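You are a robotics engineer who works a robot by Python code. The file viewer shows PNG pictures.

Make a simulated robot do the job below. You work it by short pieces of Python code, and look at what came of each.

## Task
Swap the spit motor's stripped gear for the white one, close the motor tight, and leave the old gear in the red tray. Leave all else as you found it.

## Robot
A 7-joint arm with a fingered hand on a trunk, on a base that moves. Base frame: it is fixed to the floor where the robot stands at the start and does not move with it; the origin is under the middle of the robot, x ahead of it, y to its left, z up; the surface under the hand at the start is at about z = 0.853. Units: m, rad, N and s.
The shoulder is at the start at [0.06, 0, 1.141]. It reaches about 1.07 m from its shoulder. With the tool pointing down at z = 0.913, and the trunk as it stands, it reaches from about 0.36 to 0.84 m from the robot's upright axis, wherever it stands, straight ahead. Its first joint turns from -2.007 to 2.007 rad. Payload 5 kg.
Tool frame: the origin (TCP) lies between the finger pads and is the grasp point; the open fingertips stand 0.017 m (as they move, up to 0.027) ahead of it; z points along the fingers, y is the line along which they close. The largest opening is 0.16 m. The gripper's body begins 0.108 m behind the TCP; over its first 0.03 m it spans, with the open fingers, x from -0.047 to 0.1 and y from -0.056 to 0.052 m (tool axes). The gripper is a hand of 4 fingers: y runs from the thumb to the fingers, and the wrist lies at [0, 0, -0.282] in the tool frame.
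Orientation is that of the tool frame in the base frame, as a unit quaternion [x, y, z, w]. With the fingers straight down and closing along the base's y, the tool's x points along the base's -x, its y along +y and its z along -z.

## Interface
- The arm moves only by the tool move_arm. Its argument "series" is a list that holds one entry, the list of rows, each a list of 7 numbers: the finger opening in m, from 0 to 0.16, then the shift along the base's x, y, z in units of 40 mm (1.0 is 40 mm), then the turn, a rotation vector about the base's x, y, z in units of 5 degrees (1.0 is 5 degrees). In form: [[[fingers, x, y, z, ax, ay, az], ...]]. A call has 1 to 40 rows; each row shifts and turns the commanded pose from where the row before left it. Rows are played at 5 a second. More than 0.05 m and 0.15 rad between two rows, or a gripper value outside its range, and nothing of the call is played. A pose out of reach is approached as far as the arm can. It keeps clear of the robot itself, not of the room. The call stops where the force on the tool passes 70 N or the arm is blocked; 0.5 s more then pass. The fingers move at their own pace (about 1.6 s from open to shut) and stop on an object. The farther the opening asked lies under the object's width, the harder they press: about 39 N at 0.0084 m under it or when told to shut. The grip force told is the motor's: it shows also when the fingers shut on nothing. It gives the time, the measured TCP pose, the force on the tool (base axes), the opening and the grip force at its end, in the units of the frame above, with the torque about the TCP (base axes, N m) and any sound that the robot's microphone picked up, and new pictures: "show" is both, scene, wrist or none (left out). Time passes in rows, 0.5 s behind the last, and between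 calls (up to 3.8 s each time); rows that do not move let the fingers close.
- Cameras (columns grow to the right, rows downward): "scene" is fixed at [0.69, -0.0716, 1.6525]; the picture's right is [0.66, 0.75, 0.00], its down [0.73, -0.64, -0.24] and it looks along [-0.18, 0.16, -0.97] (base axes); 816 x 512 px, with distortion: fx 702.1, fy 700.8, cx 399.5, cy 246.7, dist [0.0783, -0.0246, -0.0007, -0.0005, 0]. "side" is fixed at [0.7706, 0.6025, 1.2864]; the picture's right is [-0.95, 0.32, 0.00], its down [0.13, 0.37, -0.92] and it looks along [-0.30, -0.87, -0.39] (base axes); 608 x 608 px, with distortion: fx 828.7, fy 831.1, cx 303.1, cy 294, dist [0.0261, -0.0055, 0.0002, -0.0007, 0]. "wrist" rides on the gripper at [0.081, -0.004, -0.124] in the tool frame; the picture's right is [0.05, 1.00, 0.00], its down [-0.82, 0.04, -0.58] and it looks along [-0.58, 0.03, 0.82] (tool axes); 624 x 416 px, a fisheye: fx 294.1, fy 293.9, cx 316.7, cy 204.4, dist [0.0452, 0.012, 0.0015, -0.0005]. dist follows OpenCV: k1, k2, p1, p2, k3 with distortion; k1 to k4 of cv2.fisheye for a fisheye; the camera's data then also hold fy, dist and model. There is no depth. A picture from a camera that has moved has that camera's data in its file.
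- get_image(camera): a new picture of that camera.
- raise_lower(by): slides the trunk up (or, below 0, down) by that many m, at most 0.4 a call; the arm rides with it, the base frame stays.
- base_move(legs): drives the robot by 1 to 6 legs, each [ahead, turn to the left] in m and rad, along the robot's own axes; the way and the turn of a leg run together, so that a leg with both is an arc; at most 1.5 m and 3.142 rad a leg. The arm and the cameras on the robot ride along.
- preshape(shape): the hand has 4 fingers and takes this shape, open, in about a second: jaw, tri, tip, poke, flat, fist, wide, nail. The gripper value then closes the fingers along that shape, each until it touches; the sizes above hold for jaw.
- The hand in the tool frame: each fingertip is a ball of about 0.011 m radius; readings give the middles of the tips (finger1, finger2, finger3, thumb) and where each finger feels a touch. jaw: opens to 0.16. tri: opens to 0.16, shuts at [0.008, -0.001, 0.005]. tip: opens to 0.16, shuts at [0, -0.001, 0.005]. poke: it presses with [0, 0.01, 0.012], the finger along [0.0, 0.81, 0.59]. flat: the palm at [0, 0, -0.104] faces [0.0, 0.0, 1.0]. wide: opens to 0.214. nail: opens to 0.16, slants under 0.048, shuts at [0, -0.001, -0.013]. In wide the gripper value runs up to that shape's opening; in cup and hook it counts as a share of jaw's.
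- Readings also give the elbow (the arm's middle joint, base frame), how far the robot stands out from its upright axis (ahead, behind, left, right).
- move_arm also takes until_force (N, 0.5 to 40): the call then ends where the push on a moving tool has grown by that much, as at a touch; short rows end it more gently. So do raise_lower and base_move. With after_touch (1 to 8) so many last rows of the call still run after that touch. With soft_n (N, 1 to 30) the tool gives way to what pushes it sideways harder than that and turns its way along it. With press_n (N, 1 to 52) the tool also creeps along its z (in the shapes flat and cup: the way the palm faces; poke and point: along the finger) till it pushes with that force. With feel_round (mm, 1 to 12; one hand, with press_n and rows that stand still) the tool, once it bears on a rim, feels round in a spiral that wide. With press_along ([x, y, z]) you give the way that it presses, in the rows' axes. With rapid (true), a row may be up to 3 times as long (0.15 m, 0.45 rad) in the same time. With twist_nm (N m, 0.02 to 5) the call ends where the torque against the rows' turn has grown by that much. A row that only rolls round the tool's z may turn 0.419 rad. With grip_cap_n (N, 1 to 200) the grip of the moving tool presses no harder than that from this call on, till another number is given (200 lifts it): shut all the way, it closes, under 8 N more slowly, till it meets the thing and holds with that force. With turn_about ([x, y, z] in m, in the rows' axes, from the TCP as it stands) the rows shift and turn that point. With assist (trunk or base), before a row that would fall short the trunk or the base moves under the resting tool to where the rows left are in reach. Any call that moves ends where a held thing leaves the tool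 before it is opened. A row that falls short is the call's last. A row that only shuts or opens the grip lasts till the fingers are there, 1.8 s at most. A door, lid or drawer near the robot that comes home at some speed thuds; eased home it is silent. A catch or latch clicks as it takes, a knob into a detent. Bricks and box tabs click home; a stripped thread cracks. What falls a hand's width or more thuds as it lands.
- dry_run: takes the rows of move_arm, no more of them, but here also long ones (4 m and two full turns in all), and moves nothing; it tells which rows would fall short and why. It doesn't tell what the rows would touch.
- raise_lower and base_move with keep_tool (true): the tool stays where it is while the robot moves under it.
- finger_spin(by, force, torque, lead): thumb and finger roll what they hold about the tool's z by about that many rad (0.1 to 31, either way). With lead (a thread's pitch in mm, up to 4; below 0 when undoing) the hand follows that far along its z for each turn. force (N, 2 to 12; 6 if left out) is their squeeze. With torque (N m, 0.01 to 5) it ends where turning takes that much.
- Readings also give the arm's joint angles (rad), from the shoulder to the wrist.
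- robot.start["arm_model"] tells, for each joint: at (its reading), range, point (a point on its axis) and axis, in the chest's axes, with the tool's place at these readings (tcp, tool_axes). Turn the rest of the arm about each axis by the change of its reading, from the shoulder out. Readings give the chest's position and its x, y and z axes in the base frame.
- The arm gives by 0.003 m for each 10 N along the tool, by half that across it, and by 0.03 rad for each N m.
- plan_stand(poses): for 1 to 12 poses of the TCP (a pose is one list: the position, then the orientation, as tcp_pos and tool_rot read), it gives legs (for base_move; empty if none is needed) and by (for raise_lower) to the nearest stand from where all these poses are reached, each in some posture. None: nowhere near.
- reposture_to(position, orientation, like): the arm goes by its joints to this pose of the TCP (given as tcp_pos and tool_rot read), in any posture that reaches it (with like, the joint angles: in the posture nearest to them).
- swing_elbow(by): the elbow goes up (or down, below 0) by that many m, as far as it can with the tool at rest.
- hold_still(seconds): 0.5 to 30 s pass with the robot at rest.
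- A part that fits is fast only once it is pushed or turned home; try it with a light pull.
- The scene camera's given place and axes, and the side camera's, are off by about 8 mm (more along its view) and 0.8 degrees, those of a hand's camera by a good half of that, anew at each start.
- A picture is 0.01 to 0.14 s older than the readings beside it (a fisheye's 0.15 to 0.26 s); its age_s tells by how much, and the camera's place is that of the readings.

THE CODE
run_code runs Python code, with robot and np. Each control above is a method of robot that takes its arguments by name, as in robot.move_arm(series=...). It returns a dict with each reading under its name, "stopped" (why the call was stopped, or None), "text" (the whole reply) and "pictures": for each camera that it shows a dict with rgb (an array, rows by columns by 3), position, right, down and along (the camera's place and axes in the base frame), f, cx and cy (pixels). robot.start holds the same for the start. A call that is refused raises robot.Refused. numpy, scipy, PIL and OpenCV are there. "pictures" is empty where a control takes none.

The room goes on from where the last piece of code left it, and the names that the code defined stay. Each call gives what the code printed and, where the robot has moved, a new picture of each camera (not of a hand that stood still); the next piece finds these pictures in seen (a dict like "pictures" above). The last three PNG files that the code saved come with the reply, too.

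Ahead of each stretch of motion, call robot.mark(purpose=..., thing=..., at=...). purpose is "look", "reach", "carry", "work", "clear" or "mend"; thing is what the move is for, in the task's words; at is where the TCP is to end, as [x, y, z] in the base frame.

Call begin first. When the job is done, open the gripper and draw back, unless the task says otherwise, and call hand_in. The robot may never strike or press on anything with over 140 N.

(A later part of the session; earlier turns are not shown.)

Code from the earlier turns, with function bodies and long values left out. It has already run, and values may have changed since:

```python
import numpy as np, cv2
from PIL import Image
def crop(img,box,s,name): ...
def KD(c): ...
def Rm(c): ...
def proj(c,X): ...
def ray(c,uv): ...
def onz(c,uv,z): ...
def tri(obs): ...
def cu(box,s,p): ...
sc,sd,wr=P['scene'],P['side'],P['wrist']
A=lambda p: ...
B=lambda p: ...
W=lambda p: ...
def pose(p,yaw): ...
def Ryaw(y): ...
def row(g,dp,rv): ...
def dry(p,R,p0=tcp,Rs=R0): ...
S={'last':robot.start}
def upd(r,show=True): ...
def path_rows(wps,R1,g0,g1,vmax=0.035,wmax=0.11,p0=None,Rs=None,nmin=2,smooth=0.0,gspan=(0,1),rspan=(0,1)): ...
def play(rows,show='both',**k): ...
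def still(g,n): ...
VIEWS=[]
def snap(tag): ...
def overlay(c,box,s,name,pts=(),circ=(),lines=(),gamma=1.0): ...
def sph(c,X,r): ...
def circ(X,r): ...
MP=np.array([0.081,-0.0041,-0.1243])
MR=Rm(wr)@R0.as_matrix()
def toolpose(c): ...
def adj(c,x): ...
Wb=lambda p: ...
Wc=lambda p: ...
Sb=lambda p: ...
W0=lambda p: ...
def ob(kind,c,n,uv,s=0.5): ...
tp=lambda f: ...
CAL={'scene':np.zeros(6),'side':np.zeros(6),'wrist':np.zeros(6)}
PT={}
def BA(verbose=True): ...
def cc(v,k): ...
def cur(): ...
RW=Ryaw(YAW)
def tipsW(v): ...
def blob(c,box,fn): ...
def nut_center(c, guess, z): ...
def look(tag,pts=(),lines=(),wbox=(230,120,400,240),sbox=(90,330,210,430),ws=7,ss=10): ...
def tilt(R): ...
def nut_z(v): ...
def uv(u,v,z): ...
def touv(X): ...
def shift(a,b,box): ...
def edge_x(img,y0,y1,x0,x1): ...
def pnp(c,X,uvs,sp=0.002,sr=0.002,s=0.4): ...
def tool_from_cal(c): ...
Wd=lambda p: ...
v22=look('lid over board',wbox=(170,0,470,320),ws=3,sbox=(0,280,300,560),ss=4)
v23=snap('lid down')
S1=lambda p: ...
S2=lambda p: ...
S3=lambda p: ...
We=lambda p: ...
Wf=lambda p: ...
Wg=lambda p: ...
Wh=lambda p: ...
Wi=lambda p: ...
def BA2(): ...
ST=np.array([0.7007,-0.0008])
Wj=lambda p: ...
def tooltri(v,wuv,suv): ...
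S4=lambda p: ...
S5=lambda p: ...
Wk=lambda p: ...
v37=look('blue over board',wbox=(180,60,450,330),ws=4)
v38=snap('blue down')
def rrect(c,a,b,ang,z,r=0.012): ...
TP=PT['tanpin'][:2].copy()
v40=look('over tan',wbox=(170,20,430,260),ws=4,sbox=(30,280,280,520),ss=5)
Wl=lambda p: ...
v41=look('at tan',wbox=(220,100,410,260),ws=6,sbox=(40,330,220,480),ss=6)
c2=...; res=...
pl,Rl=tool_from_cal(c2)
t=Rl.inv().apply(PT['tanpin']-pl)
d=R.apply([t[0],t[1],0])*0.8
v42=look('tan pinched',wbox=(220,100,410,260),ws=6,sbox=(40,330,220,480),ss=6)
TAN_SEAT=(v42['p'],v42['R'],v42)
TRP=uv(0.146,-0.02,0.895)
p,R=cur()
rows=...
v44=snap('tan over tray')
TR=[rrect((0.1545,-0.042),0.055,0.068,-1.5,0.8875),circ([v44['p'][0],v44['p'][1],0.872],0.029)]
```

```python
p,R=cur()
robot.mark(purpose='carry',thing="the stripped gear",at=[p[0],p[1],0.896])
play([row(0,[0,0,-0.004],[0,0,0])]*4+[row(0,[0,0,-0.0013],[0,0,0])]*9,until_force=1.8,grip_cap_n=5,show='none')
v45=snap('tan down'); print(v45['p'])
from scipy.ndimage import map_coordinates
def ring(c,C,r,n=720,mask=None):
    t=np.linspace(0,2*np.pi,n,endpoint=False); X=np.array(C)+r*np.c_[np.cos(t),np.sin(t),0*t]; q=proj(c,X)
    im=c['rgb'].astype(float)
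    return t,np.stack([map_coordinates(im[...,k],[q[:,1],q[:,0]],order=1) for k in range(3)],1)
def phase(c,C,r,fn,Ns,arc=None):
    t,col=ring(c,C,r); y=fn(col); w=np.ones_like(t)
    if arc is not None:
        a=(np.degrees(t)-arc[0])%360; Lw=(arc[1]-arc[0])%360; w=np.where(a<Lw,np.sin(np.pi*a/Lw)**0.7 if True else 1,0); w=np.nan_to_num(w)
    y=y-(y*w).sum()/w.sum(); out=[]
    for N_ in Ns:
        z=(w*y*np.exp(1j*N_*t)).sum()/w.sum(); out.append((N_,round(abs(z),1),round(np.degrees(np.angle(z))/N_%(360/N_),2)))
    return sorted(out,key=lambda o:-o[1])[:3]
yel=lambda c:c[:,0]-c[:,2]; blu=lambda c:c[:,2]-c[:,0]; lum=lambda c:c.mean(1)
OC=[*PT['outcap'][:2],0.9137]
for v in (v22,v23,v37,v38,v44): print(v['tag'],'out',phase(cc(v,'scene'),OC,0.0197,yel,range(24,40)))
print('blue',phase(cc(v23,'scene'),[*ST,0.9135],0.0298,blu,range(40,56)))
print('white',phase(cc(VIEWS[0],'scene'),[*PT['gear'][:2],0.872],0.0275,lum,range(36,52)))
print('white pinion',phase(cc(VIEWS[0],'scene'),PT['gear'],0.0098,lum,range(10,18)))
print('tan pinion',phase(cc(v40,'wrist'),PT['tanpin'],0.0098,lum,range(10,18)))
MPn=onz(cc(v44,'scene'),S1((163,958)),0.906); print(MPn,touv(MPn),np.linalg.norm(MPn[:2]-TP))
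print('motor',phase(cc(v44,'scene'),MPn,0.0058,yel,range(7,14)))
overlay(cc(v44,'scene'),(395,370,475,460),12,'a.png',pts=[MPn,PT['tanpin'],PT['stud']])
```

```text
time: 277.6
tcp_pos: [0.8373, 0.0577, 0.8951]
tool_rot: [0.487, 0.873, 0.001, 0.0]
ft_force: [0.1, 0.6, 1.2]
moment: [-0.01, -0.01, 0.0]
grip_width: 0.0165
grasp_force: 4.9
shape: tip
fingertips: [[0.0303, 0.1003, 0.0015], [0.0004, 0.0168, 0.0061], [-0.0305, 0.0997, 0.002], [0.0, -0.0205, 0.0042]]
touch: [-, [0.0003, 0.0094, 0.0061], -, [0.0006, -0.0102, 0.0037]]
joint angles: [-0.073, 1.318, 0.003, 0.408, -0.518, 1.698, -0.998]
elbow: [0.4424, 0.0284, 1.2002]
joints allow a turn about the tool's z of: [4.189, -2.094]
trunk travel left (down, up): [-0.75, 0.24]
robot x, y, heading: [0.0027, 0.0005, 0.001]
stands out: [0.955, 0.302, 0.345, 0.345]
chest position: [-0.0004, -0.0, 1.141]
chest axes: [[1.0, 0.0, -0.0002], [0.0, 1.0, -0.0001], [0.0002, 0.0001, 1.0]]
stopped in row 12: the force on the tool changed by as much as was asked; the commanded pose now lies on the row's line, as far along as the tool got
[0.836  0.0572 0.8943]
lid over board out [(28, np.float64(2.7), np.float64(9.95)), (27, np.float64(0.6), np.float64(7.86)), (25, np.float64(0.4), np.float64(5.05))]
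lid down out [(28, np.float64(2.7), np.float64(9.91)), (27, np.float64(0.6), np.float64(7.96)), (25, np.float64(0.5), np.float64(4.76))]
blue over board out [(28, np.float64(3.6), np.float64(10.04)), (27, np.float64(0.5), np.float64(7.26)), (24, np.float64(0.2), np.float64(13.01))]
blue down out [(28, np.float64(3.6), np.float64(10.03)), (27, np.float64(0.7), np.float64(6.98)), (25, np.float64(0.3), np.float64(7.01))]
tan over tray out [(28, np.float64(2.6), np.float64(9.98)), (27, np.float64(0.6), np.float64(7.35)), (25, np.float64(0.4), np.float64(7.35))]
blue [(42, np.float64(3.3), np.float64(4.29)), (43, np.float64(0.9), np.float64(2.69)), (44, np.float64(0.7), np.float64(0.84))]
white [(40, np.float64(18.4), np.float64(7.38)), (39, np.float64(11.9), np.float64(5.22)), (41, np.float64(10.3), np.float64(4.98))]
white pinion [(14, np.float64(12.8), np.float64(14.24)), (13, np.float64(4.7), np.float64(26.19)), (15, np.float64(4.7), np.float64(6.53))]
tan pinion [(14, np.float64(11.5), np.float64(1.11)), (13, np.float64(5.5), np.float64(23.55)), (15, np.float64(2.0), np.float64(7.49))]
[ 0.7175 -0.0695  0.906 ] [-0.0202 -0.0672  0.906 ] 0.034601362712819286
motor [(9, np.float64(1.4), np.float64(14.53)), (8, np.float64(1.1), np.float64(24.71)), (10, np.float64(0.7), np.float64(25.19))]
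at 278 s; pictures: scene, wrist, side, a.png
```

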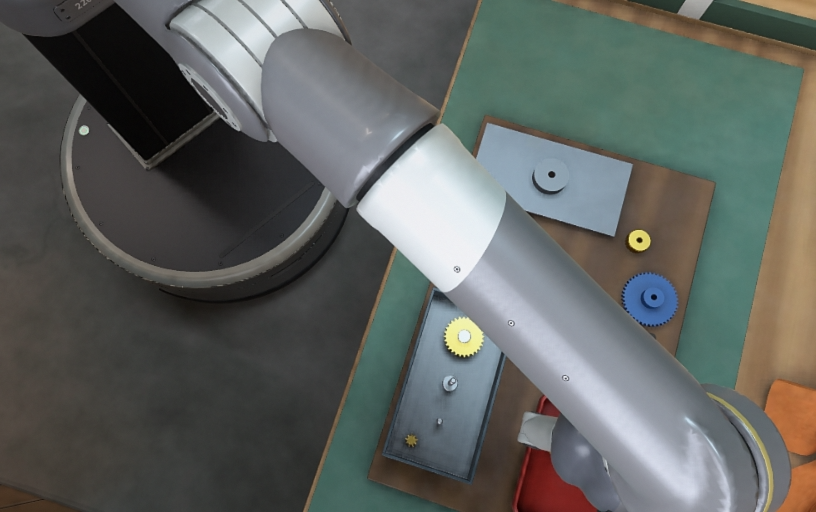

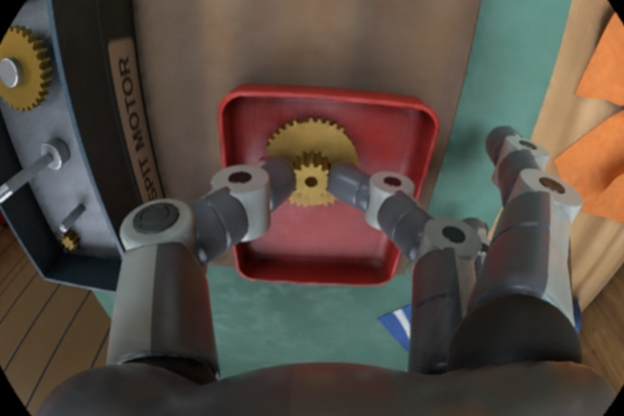

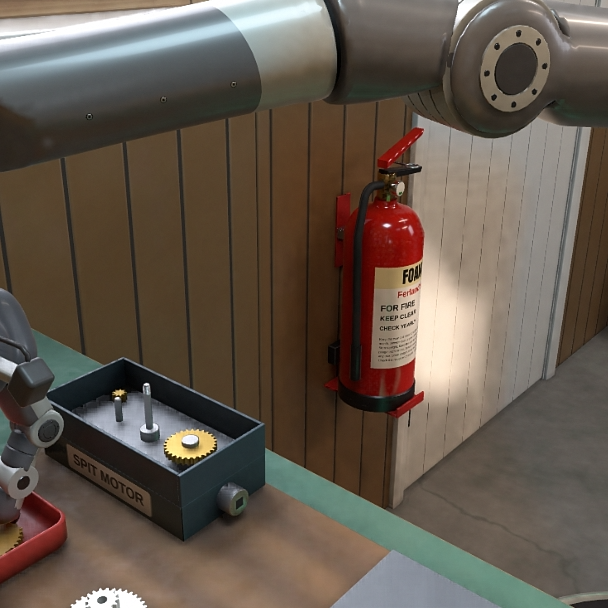

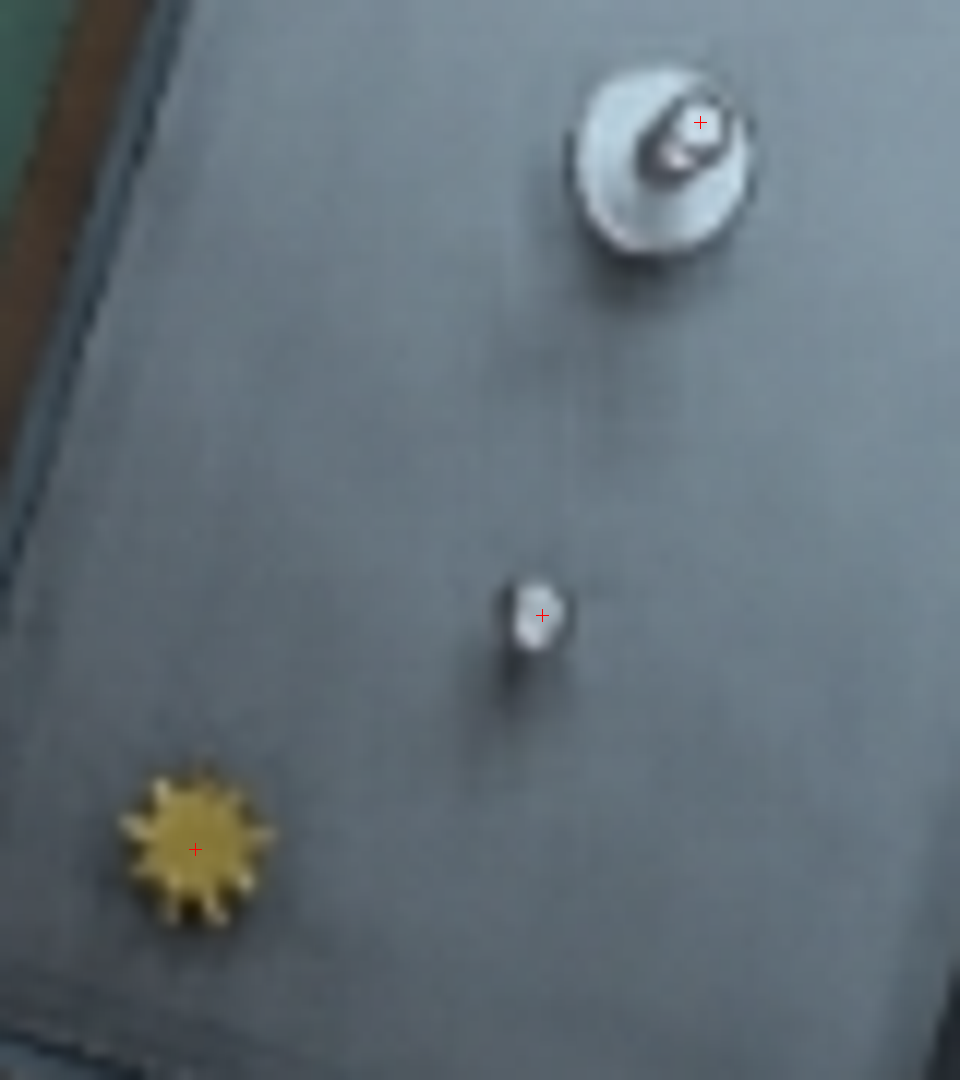

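```python
p,R=cur(); G=PT['gear'].copy()
robot.mark(purpose='clear',thing="the stripped gear",at=list(p+[0,0,0.02]))
play([row(0.023,[0,0,0],[0,0,0]),row(0.031,[0,0,0.001],[0,0,0]),row(0.034,[0,0,0.006],[0,0,0]),row(0.034,[0,0,0.012],[0,0,0])],show='none')
p,R=cur(); tgt=[G[0],G[1],0.915]
robot.mark(purpose='reach',thing="the white gear",at=tgt)
rows=path_rows([[p[0]-0.003,p[1]+0.004,0.94],[G[0]+0.003,G[1]-0.004,0.94],tgt],RW,0.034,0.034,vmax=0.025,smooth=0.03)+still(0.034,1)
play(rows,show='none')
v46=look('over white',wbox=(220,80,410,240),ws=6,sbox=(30,480,210,608),ss=6)
```

```text
time: 279.3
tcp_pos: [0.8376, 0.0563, 0.9145]
tool_rot: [0.487, 0.873, 0.001, 0.0]
ft_force: [-0.1, 0.7, -0.7]
moment: [0.02, 0.01, 0.01]
grip_width: 0.0346
grasp_force: 0.0
shape: tip
fingertips: [[0.0301, 0.1246, -0.0153], [0.0003, 0.0272, 0.0062], [-0.0306, 0.1245, -0.014], [0.0003, -0.0304, 0.004]]
joint angles: [-0.075, 1.311, -0.007, 0.374, -0.534, 1.758, -1.026]
elbow: [0.443, 0.0276, 1.2013]
joints allow a turn about the tool's z of: [4.189, -1.92]
trunk travel left (down, up): [-0.75, 0.24]
robot x, y, heading: [0.0027, 0.0005, 0.001]
stands out: [0.977, 0.302, 0.345, 0.345]
chest position: [-0.0001, -0.0, 1.141]
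chest axes: [[1.0, 0.0, -0.0004], [0.0, 1.0, 0.0], [0.0004, 0.0, 1.0]]
time: 281.6
tcp_pos: [0.7592, 0.1612, 0.9123]
tool_rot: [0.49, 0.872, 0.0, 0.0]
ft_force: [-0.1, -0.1, 0.3]
moment: [-0.02, -0.02, -0.03]
grip_width: 0.0344
grasp_force: 0.1
shape: tip
fingertips: [[0.03, 0.1249, -0.0155], [0.0003, 0.0272, 0.0062], [-0.0306, 0.1245, -0.014], [0.0003, -0.0304, 0.004]]
joint angles: [-0.208, 0.979, 0.038, 1.026, -0.414, 1.34, -0.679]
elbow: [0.3964, 0.0727, 1.3237]
joints allow a turn about the tool's z of: [4.538, -2.443]
trunk travel left (down, up): [-0.75, 0.24]
robot x, y, heading: [0.0027, 0.0005, 0.001]
stands out: [0.898, 0.302, 0.345, 0.345]
chest position: [-0.0006, -0.0, 1.141]
chest axes: [[1.0, 0.0, 0.0], [0.0, 1.0, -0.0001], [0.0, 0.0001, 1.0]]
over white [0.757  0.1622 0.9122] [ 0.491   0.8712 -0.0004  0.0003]
at 282 s; pictures: scene, wrist, side, a.png, b.png
```

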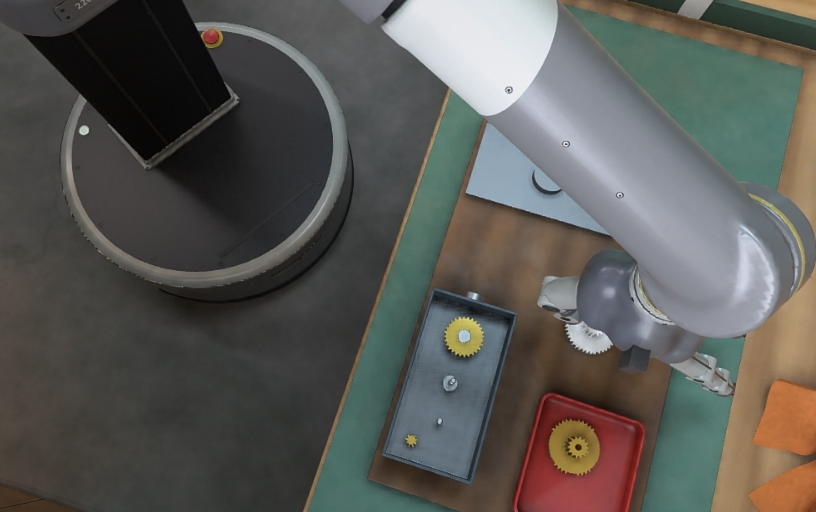

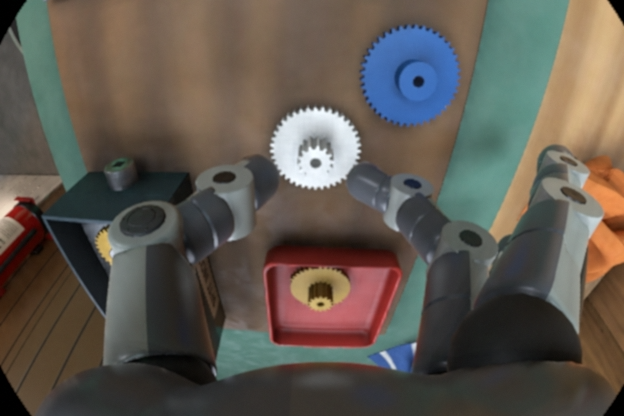

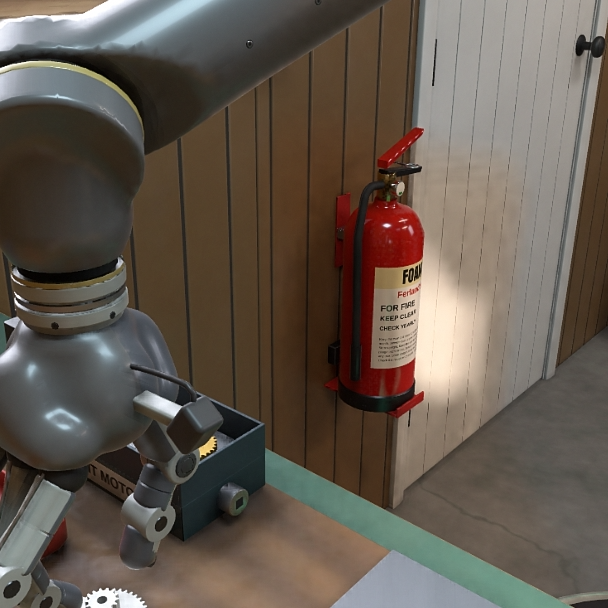

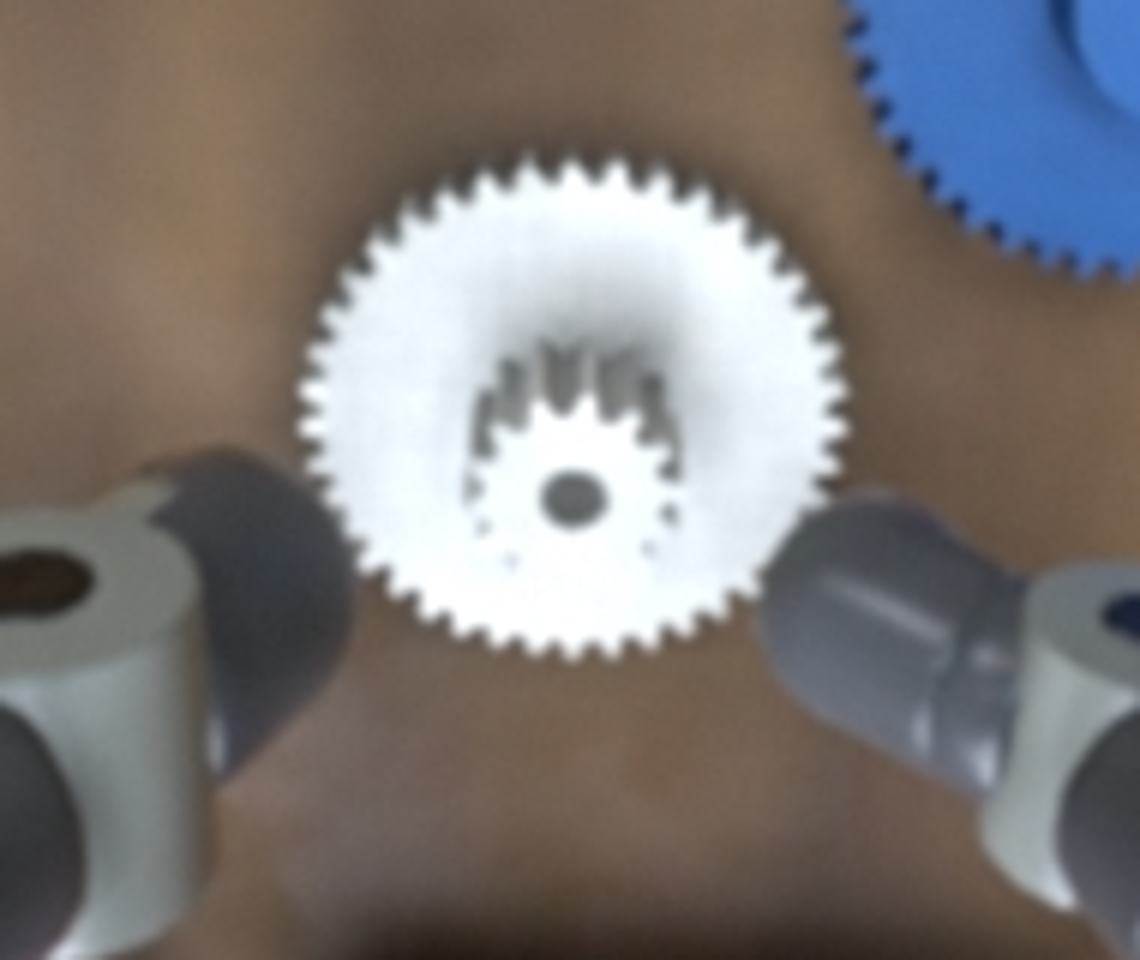

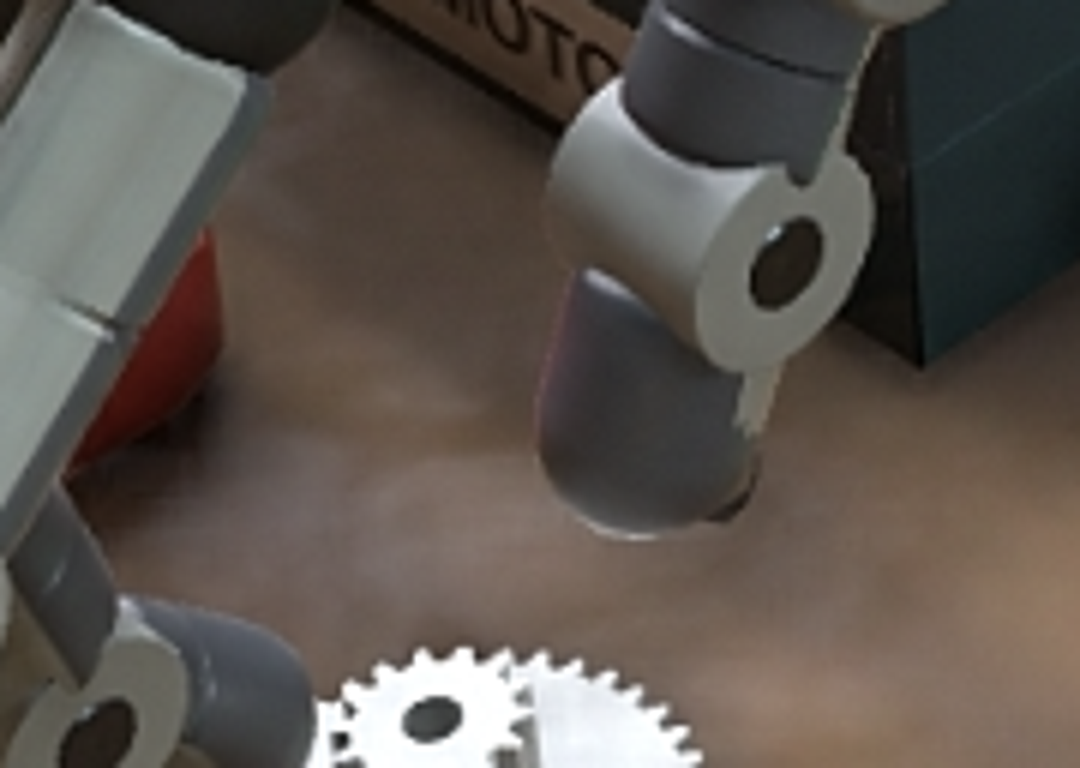

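```python
Wm=lambda p:cu((220,80),6,p)
def toolcam():
    c=dict(wr); c['position']=MP.copy(); c['right'],c['down'],c['along']=MR; return adj(c,CAL['wrist'])
TC=toolcam()
def ontool(q,z): 
    d=ray(TC,q); return TC['position']+d*(z-TC['position'][2])/d[2]
print('tan in hand',ontool(Wj((550,488)),0.0042))
t=ontool(Wm((574,498)),0.0245); print('white',t, 'disc',ontool(Wm((575,408)),0.0245+0.016))
p,R=cur(); rv=(RW*R.inv()).as_rotvec(); d=R.apply([t[0],t[1]+0.0005,0]); d[2]=0; print(d)
robot.mark(purpose='reach',thing="the white gear",at=[G[0],G[1],0.892])
dz=[0.003,0.005,0.005,0.004,0.002,0.0012]
play([row(0.034,(d/3 if i<3 else 0)+np.array([0,0,-z]),rv/3 if i<3 else [0,0,0]) for i,z in enumerate(dz)]+still(0.034,1),until_force=2,show='none')
v47=look('at white',wbox=(220,100,410,260),ws=6,sbox=(30,480,210,608),ss=6)
```

```text
tan in hand [-0.001  -0.0011  0.0042]
white [-0.0003  0.0009  0.0245] disc [0.0022 0.0008 0.0405]
[0.0014 0.0005 0.    ]
time: 283.2
tcp_pos: [0.7595, 0.1609, 0.8955]
tool_rot: [0.488, 0.873, 0.002, 0.0]
ft_force: [0.4, -1.0, 0.6]
moment: [0.01, 0.0, -0.01]
grip_width: 0.0344
grasp_force: 0.1
shape: tip
fingertips: [[0.03, 0.1249, -0.0155], [0.0003, 0.0272, 0.0062], [-0.0306, 0.1245, -0.014], [0.0003, -0.0304, 0.004]]
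joint angles: [-0.202, 1.004, 0.044, 1.028, -0.403, 1.307, -0.674]
elbow: [0.3994, 0.0725, 1.3154]
joints allow a turn about the tool's z of: [4.538, -2.443]
trunk travel left (down, up): [-0.75, 0.24]
robot x, y, heading: [0.0027, 0.0005, 0.001]
stands out: [0.9, 0.302, 0.345, 0.345]
chest position: [-0.0004, 0.0001, 1.141]
chest axes: [[1.0, 0.0, -0.0002], [0.0, 1.0, -0.0002], [0.0002, 0.0002, 1.0]]
at white [0.7585 0.1609 0.8945] [0.4874 0.8732 0.0022 0.0003]
at 283 s; pictures: scene, wrist, side, a.png, b.png
```

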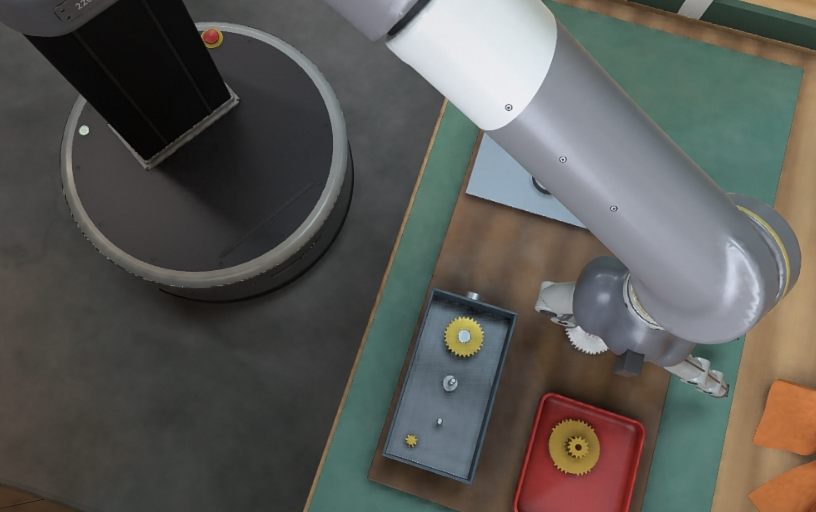

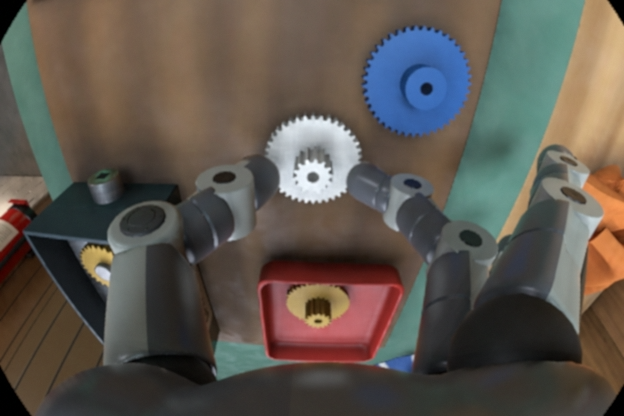

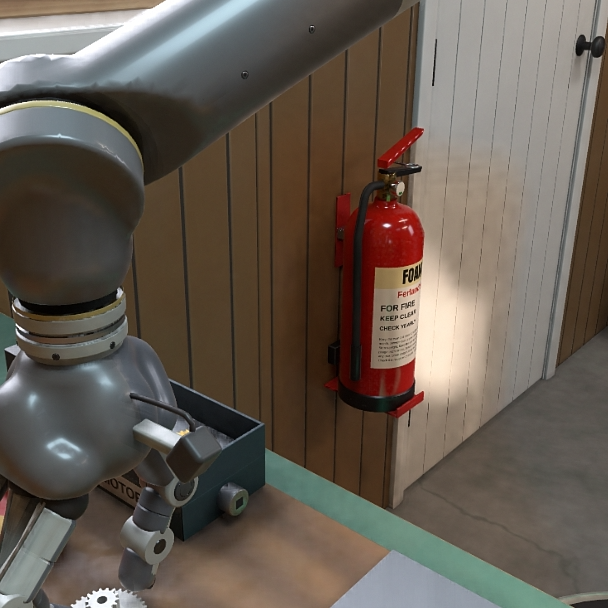

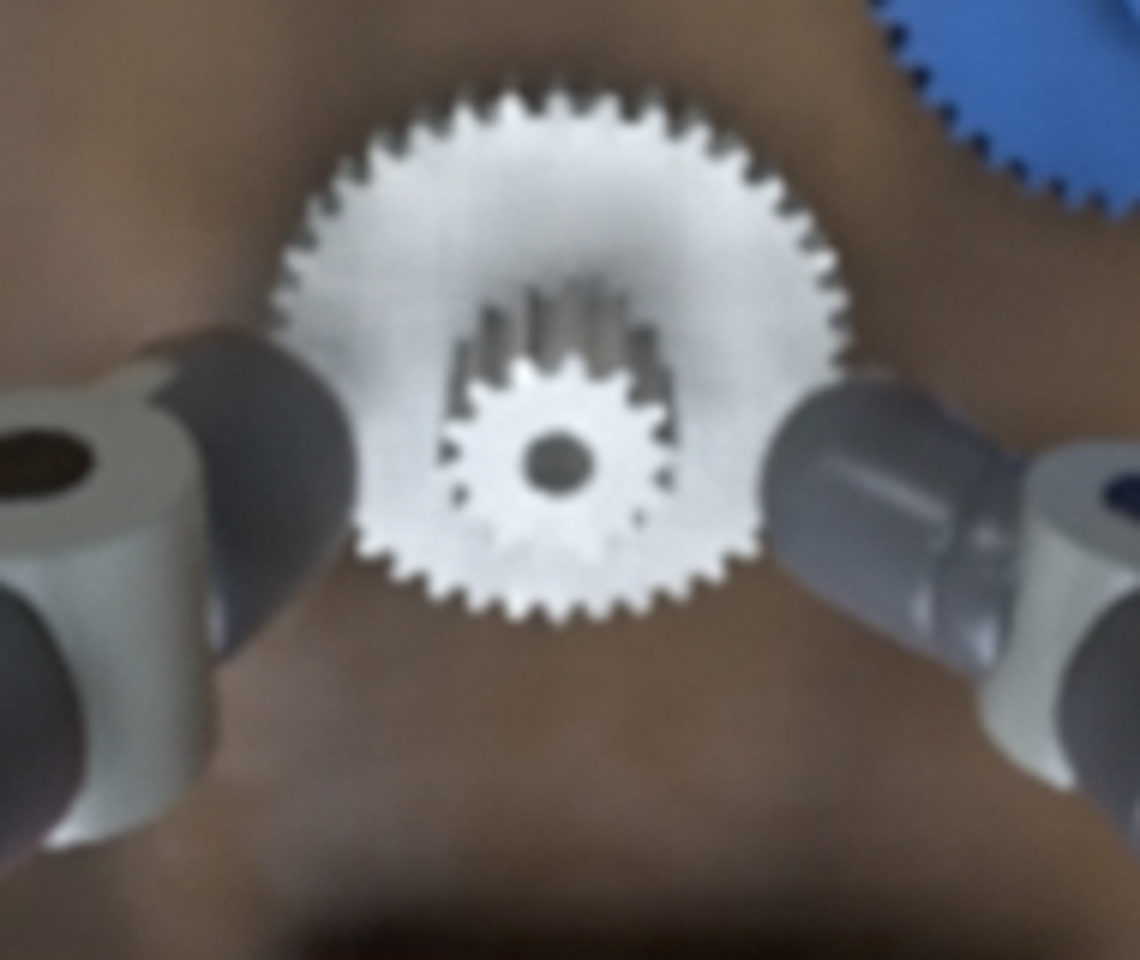

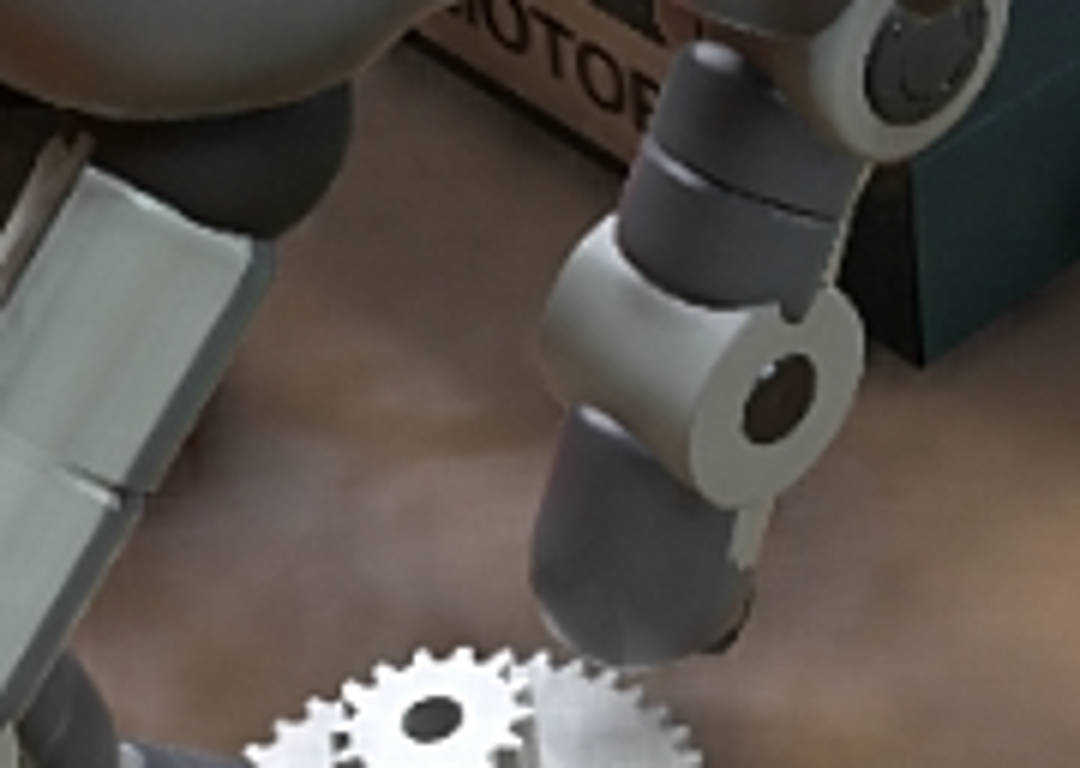

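```python
import inspect
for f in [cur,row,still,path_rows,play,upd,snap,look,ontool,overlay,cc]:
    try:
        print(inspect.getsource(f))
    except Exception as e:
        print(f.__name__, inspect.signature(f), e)
print(cur())
print(PT)
print(TAN_SEAT[0], TP, ST)
v48=snap('v48')
print(type(v48), v48.keys() if hasattr(v48,'keys') else None)
```

```text
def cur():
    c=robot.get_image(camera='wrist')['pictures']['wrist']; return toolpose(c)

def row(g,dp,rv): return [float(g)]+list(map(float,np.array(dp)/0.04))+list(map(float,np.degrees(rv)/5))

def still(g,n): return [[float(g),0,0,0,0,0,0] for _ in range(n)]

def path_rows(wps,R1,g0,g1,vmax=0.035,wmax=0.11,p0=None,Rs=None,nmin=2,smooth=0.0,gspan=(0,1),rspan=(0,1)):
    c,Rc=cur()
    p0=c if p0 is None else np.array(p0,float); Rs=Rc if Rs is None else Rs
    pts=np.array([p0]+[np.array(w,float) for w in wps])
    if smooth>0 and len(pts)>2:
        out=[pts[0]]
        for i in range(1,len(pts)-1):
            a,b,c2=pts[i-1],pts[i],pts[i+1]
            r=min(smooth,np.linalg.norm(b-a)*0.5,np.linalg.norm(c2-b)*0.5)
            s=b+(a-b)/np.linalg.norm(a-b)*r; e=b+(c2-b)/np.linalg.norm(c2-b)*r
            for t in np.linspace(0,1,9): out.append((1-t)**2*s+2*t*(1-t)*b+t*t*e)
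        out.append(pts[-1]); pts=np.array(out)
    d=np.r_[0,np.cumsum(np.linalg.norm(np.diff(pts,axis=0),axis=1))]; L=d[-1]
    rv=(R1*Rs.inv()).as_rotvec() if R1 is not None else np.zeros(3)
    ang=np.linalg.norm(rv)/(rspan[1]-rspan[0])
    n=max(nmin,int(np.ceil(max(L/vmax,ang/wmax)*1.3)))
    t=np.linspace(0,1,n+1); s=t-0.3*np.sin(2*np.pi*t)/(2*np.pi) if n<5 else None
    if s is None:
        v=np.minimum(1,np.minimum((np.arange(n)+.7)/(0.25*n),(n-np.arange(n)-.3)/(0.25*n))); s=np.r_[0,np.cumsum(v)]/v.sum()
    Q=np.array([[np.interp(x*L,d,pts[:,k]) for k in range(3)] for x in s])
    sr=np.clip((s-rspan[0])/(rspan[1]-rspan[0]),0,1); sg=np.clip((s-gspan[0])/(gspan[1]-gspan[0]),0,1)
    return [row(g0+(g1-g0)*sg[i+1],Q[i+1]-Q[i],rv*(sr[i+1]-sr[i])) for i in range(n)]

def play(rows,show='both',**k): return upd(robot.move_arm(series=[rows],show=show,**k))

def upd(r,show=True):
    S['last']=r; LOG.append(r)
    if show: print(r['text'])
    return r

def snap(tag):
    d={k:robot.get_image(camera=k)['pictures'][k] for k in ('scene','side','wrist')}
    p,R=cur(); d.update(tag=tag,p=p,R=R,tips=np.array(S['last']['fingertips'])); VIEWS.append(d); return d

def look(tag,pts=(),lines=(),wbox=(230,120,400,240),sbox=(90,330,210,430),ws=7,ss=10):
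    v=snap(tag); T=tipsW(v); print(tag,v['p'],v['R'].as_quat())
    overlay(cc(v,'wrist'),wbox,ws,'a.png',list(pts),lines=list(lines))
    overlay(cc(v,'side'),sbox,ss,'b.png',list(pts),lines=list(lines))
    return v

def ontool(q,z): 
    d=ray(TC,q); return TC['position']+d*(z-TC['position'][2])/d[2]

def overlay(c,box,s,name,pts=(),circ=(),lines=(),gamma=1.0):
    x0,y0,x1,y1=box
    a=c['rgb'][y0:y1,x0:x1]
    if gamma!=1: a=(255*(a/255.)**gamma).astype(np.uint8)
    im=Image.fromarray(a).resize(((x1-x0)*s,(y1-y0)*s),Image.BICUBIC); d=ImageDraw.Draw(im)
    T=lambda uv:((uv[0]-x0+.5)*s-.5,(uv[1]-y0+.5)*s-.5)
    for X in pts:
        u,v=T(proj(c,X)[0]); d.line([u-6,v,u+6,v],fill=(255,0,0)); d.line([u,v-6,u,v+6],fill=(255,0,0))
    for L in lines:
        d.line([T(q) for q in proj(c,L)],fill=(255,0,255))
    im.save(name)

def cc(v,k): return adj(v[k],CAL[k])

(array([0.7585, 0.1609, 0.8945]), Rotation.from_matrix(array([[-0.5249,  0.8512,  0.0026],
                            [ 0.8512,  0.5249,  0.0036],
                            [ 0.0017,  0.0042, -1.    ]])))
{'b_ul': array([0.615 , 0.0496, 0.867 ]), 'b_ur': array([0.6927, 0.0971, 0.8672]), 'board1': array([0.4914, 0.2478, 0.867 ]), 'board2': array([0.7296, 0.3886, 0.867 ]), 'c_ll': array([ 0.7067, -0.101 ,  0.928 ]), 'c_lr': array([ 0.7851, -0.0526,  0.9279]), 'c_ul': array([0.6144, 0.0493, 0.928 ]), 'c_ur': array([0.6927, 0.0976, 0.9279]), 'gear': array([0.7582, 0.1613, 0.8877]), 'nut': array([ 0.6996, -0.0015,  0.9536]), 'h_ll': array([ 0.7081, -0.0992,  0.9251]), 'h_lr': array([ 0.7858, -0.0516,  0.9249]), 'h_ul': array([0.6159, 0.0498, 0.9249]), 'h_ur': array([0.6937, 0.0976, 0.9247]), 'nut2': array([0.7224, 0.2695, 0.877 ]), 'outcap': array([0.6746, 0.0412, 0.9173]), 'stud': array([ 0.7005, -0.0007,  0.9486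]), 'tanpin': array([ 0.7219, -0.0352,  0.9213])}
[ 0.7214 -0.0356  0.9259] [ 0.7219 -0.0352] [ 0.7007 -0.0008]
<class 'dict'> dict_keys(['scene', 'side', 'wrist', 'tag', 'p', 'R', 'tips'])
at 283 s; pictures: none, as the robot has not moved
```

```python
v=v48
print(S['last']['text'])
Image.fromarray(v['wrist']['rgb']).resize((1248,832),Image.BICUBIC).save('a.png')
overlay(cc(v,'wrist'),(220,100,420,280),6,'b.png')
Image.fromarray(v['side']['rgb']).resize((1216,1216),Image.BICUBIC).save('c.png')
```

```text
time: 283.2
tcp_pos: [0.7595, 0.1609, 0.8955]
tool_rot: [0.488, 0.873, 0.002, 0.0]
ft_force: [0.4, -1.0, 0.6]
moment: [0.01, 0.0, -0.01]
grip_width: 0.0344
grasp_force: 0.1
shape: tip
fingertips: [[0.03, 0.1249, -0.0155], [0.0003, 0.0272, 0.0062], [-0.0306, 0.1245, -0.014], [0.0003, -0.0304, 0.004]]
joint angles: [-0.202, 1.004, 0.044, 1.028, -0.403, 1.307, -0.674]
elbow: [0.3994, 0.0725, 1.3154]
joints allow a turn about the tool's z of: [4.538, -2.443]
trunk travel left (down, up): [-0.75, 0.24]
robot x, y, heading: [0.0027, 0.0005, 0.001]
stands out: [0.9, 0.302, 0.345, 0.345]
chest position: [-0.0004, 0.0001, 1.141]
chest axes: [[1.0, 0.0, -0.0002], [0.0, 1.0, -0.0002], [0.0002, 0.0002, 1.0]]
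at 283 s; pictures: a.png, b.png, c.png
```

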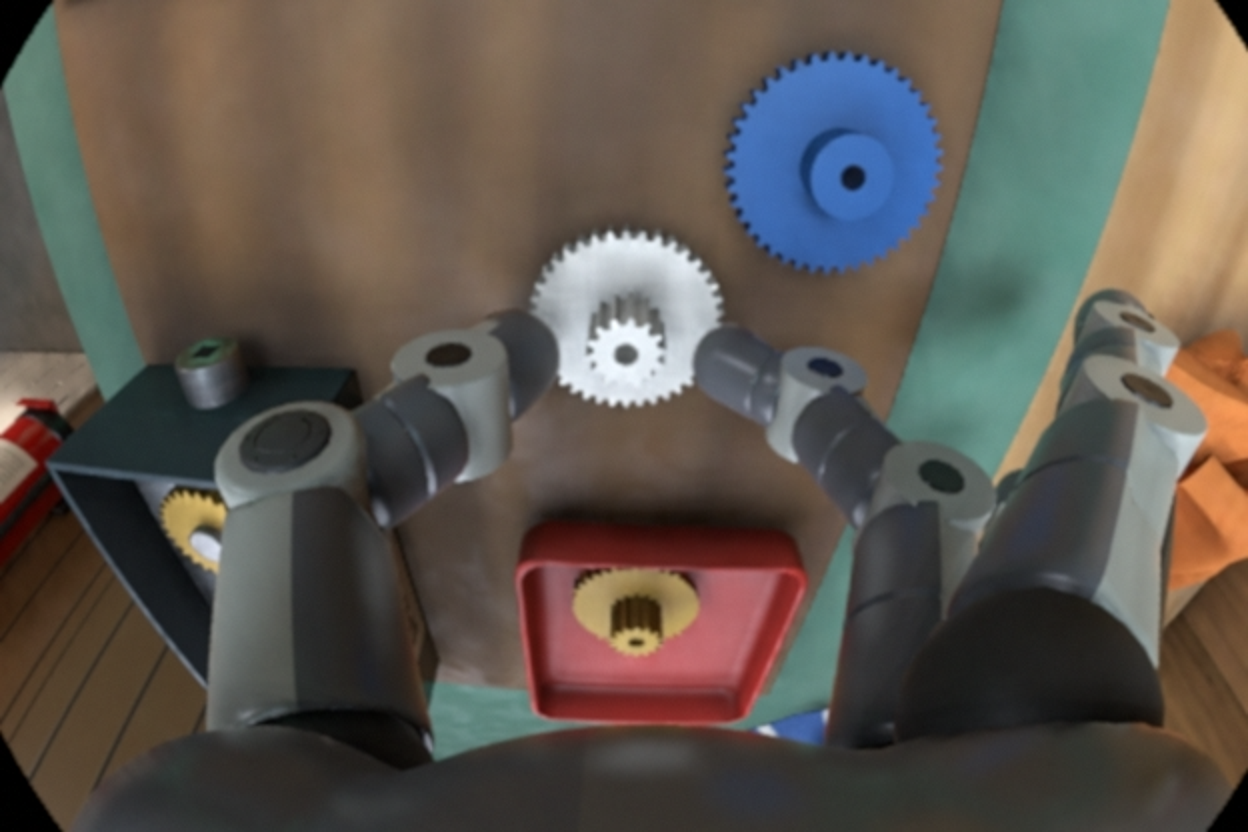

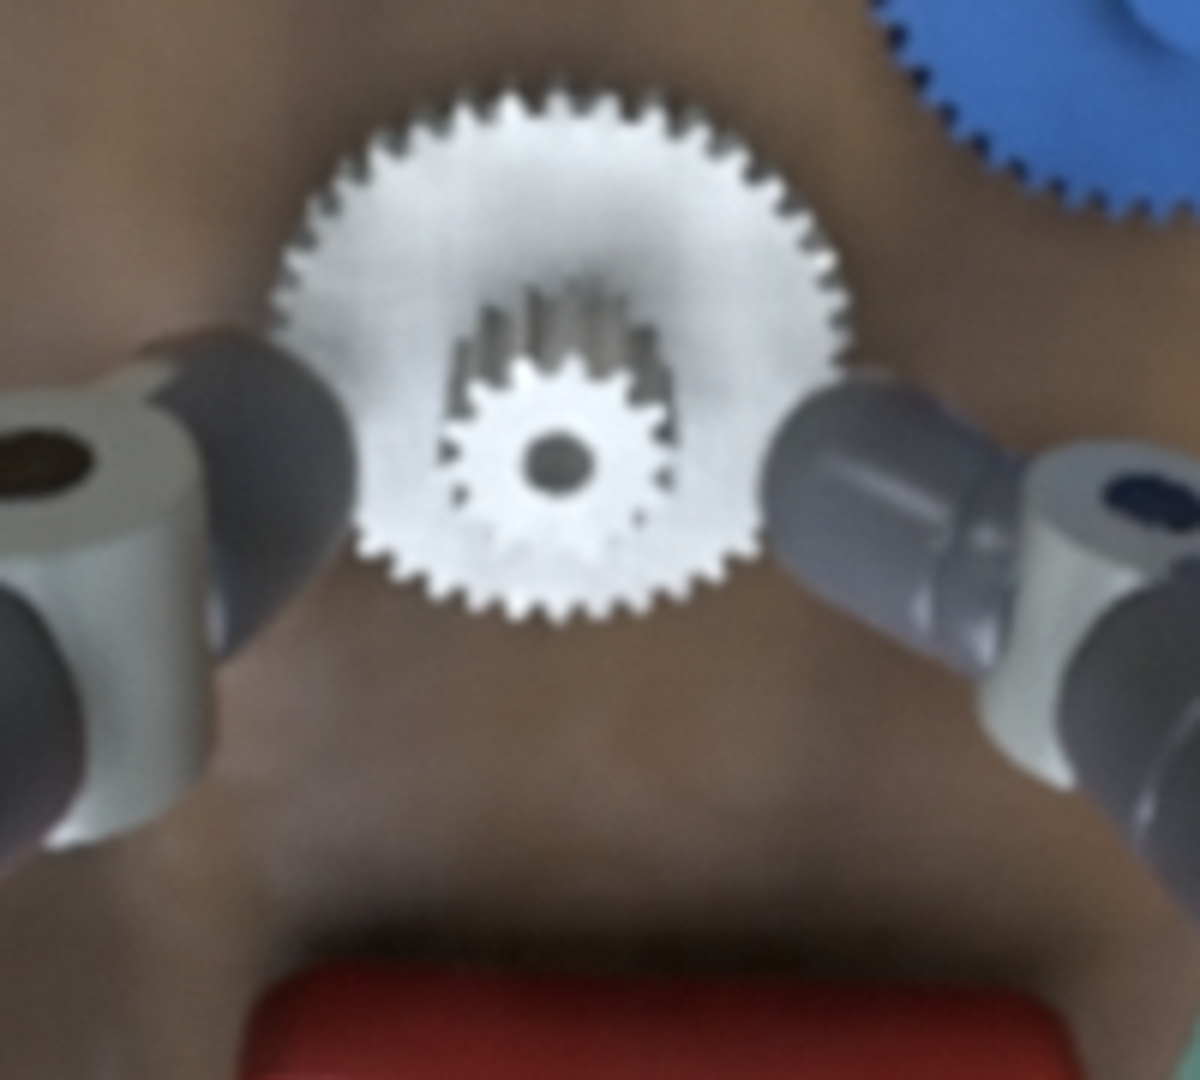

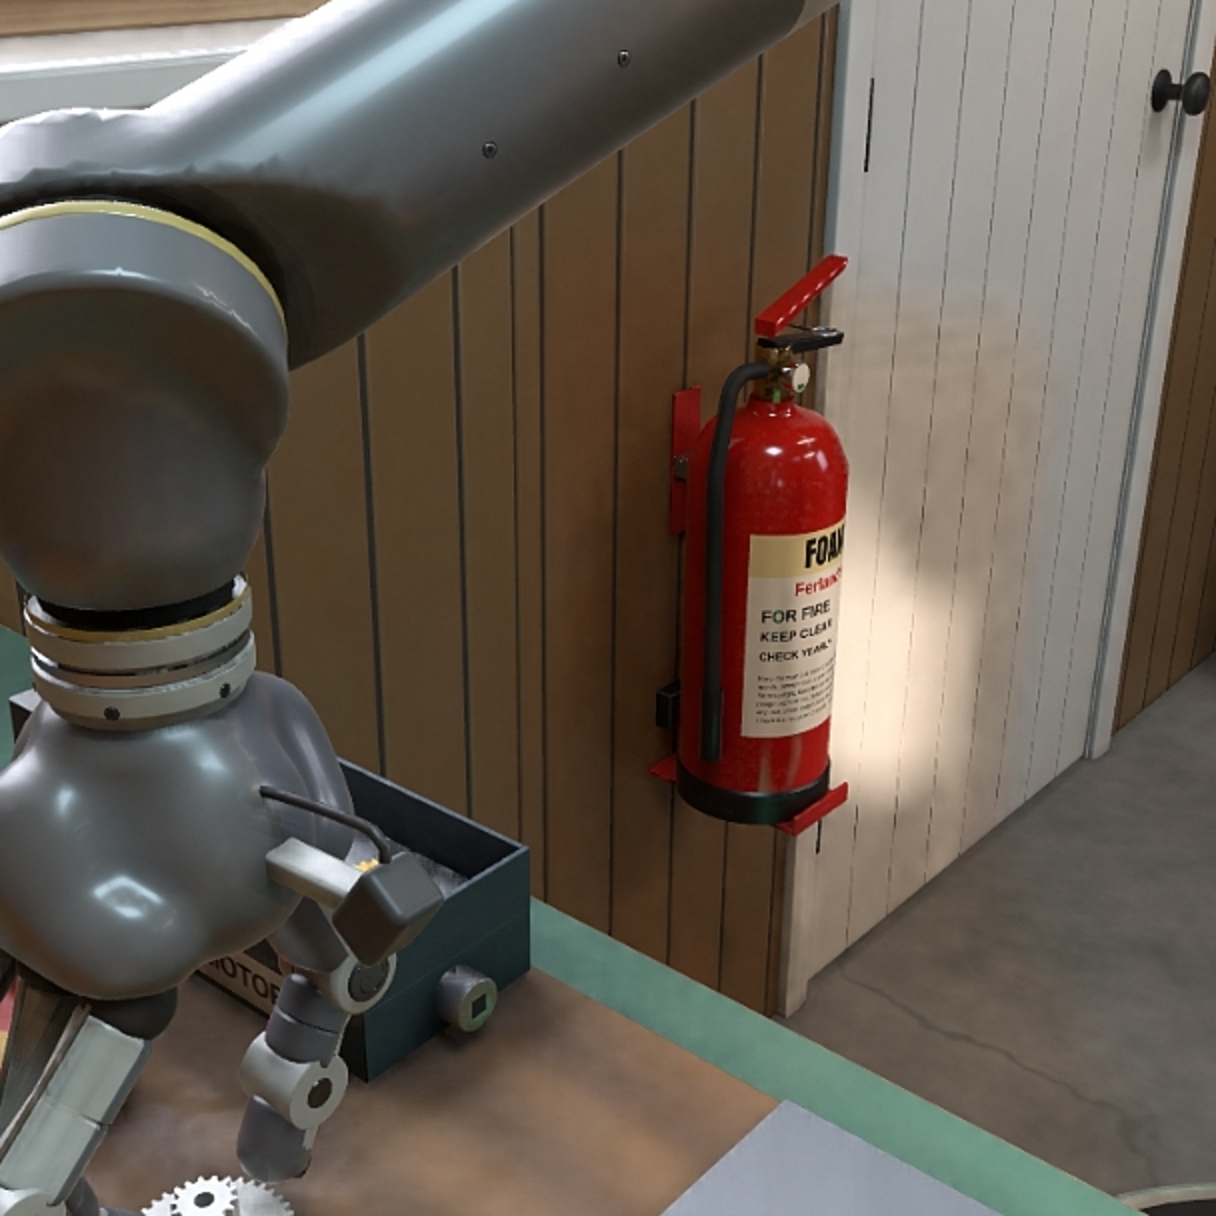

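```python
print(ontool(Wj(558,463),0.0073), ontool(Wj(550,488),0.0042))
robot.mark(purpose='reach',thing='the white gear',at=[0.759,0.161,0.892])
rows=[row(0.034,(0,0,-0.0014),(0,0,0)),row(0.034,(0,0,-0.0013),(0,0,0))]+still(0.0,5)
r=play(rows,grip_cap_n=5)
v49=look('v49',wbox=(220,100,420,280),ws=6,sbox=(20,520,220,608),ss=6)
```

```text
Traceback (most recent call last):
  File "code64", line 1, in <module>
    print(ontool(Wj(558,463),0.0073), ontool(Wj(550,488),0.0042))
                 ~~^^^^^^^^^
TypeError: <lambda>() takes 1 positional argument but 2 were given
at 283 s; pictures: none, as the robot has not moved
```

```python
print(ontool(Wj((558,463)),0.0073), ontool(Wj((550,488)),0.0042))
robot.mark(purpose='reach',thing='the white gear',at=[0.759,0.161,0.892])
rows=[row(0.034,(0,0,-0.0014),(0,0,0)),row(0.034,(0,0,-0.0013),(0,0,0))]+still(0.0,5)
r=play(rows,show='none',grip_cap_n=5)
v49=look('v49',wbox=(220,100,420,280),ws=6,sbox=(20,520,220,608),ss=6)
```

```text
[-0.0002 -0.0005  0.0073] [-0.001  -0.0011  0.0042]
time: 285.7
tcp_pos: [0.7594, 0.1605, 0.891]
tool_rot: [0.488, 0.873, 0.002, 0.0]
ft_force: [-0.2, -0.1, 0.1]
mean force: [0.1, -0.05, 0.37]
moment: [0.0, 0.02, 0.01]
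grip_width: 0.0169
grasp_force: 4.8
shape: tip
fingertips: [[0.031, 0.1021, 0.0006], [-0.0006, 0.0182, 0.0057], [-0.0301, 0.1012, 0.001], [0.0004, -0.0197, 0.0042]]
touch: [-, [-0.0016, 0.0103, 0.0056], -, [-0.0015, -0.01, 0.0036]]
joint angles: [-0.204, 1.004, 0.045, 1.037, -0.4, 1.295, -0.668]
elbow: [0.3991, 0.0707, 1.3122]
joints allow a turn about the tool's z of: [4.538, -2.443]
trunk travel left (down, up): [-0.75, 0.24]
robot x, y, heading: [0.0027, 0.0005, 0.001]
stands out: [0.877, 0.302, 0.345, 0.345]
chest position: [-0.0005, -0.0, 1.141]
chest axes: [[1.0, 0.0, -0.0001], [0.0, 1.0, -0.0001], [0.0001, 0.0001, 1.0]]
v49 [0.757  0.1623 0.891 ] [ 0.4875  0.8731  0.0022 -0.0009]
at 286 s; pictures: scene, wrist, side, a.png, b.png
```

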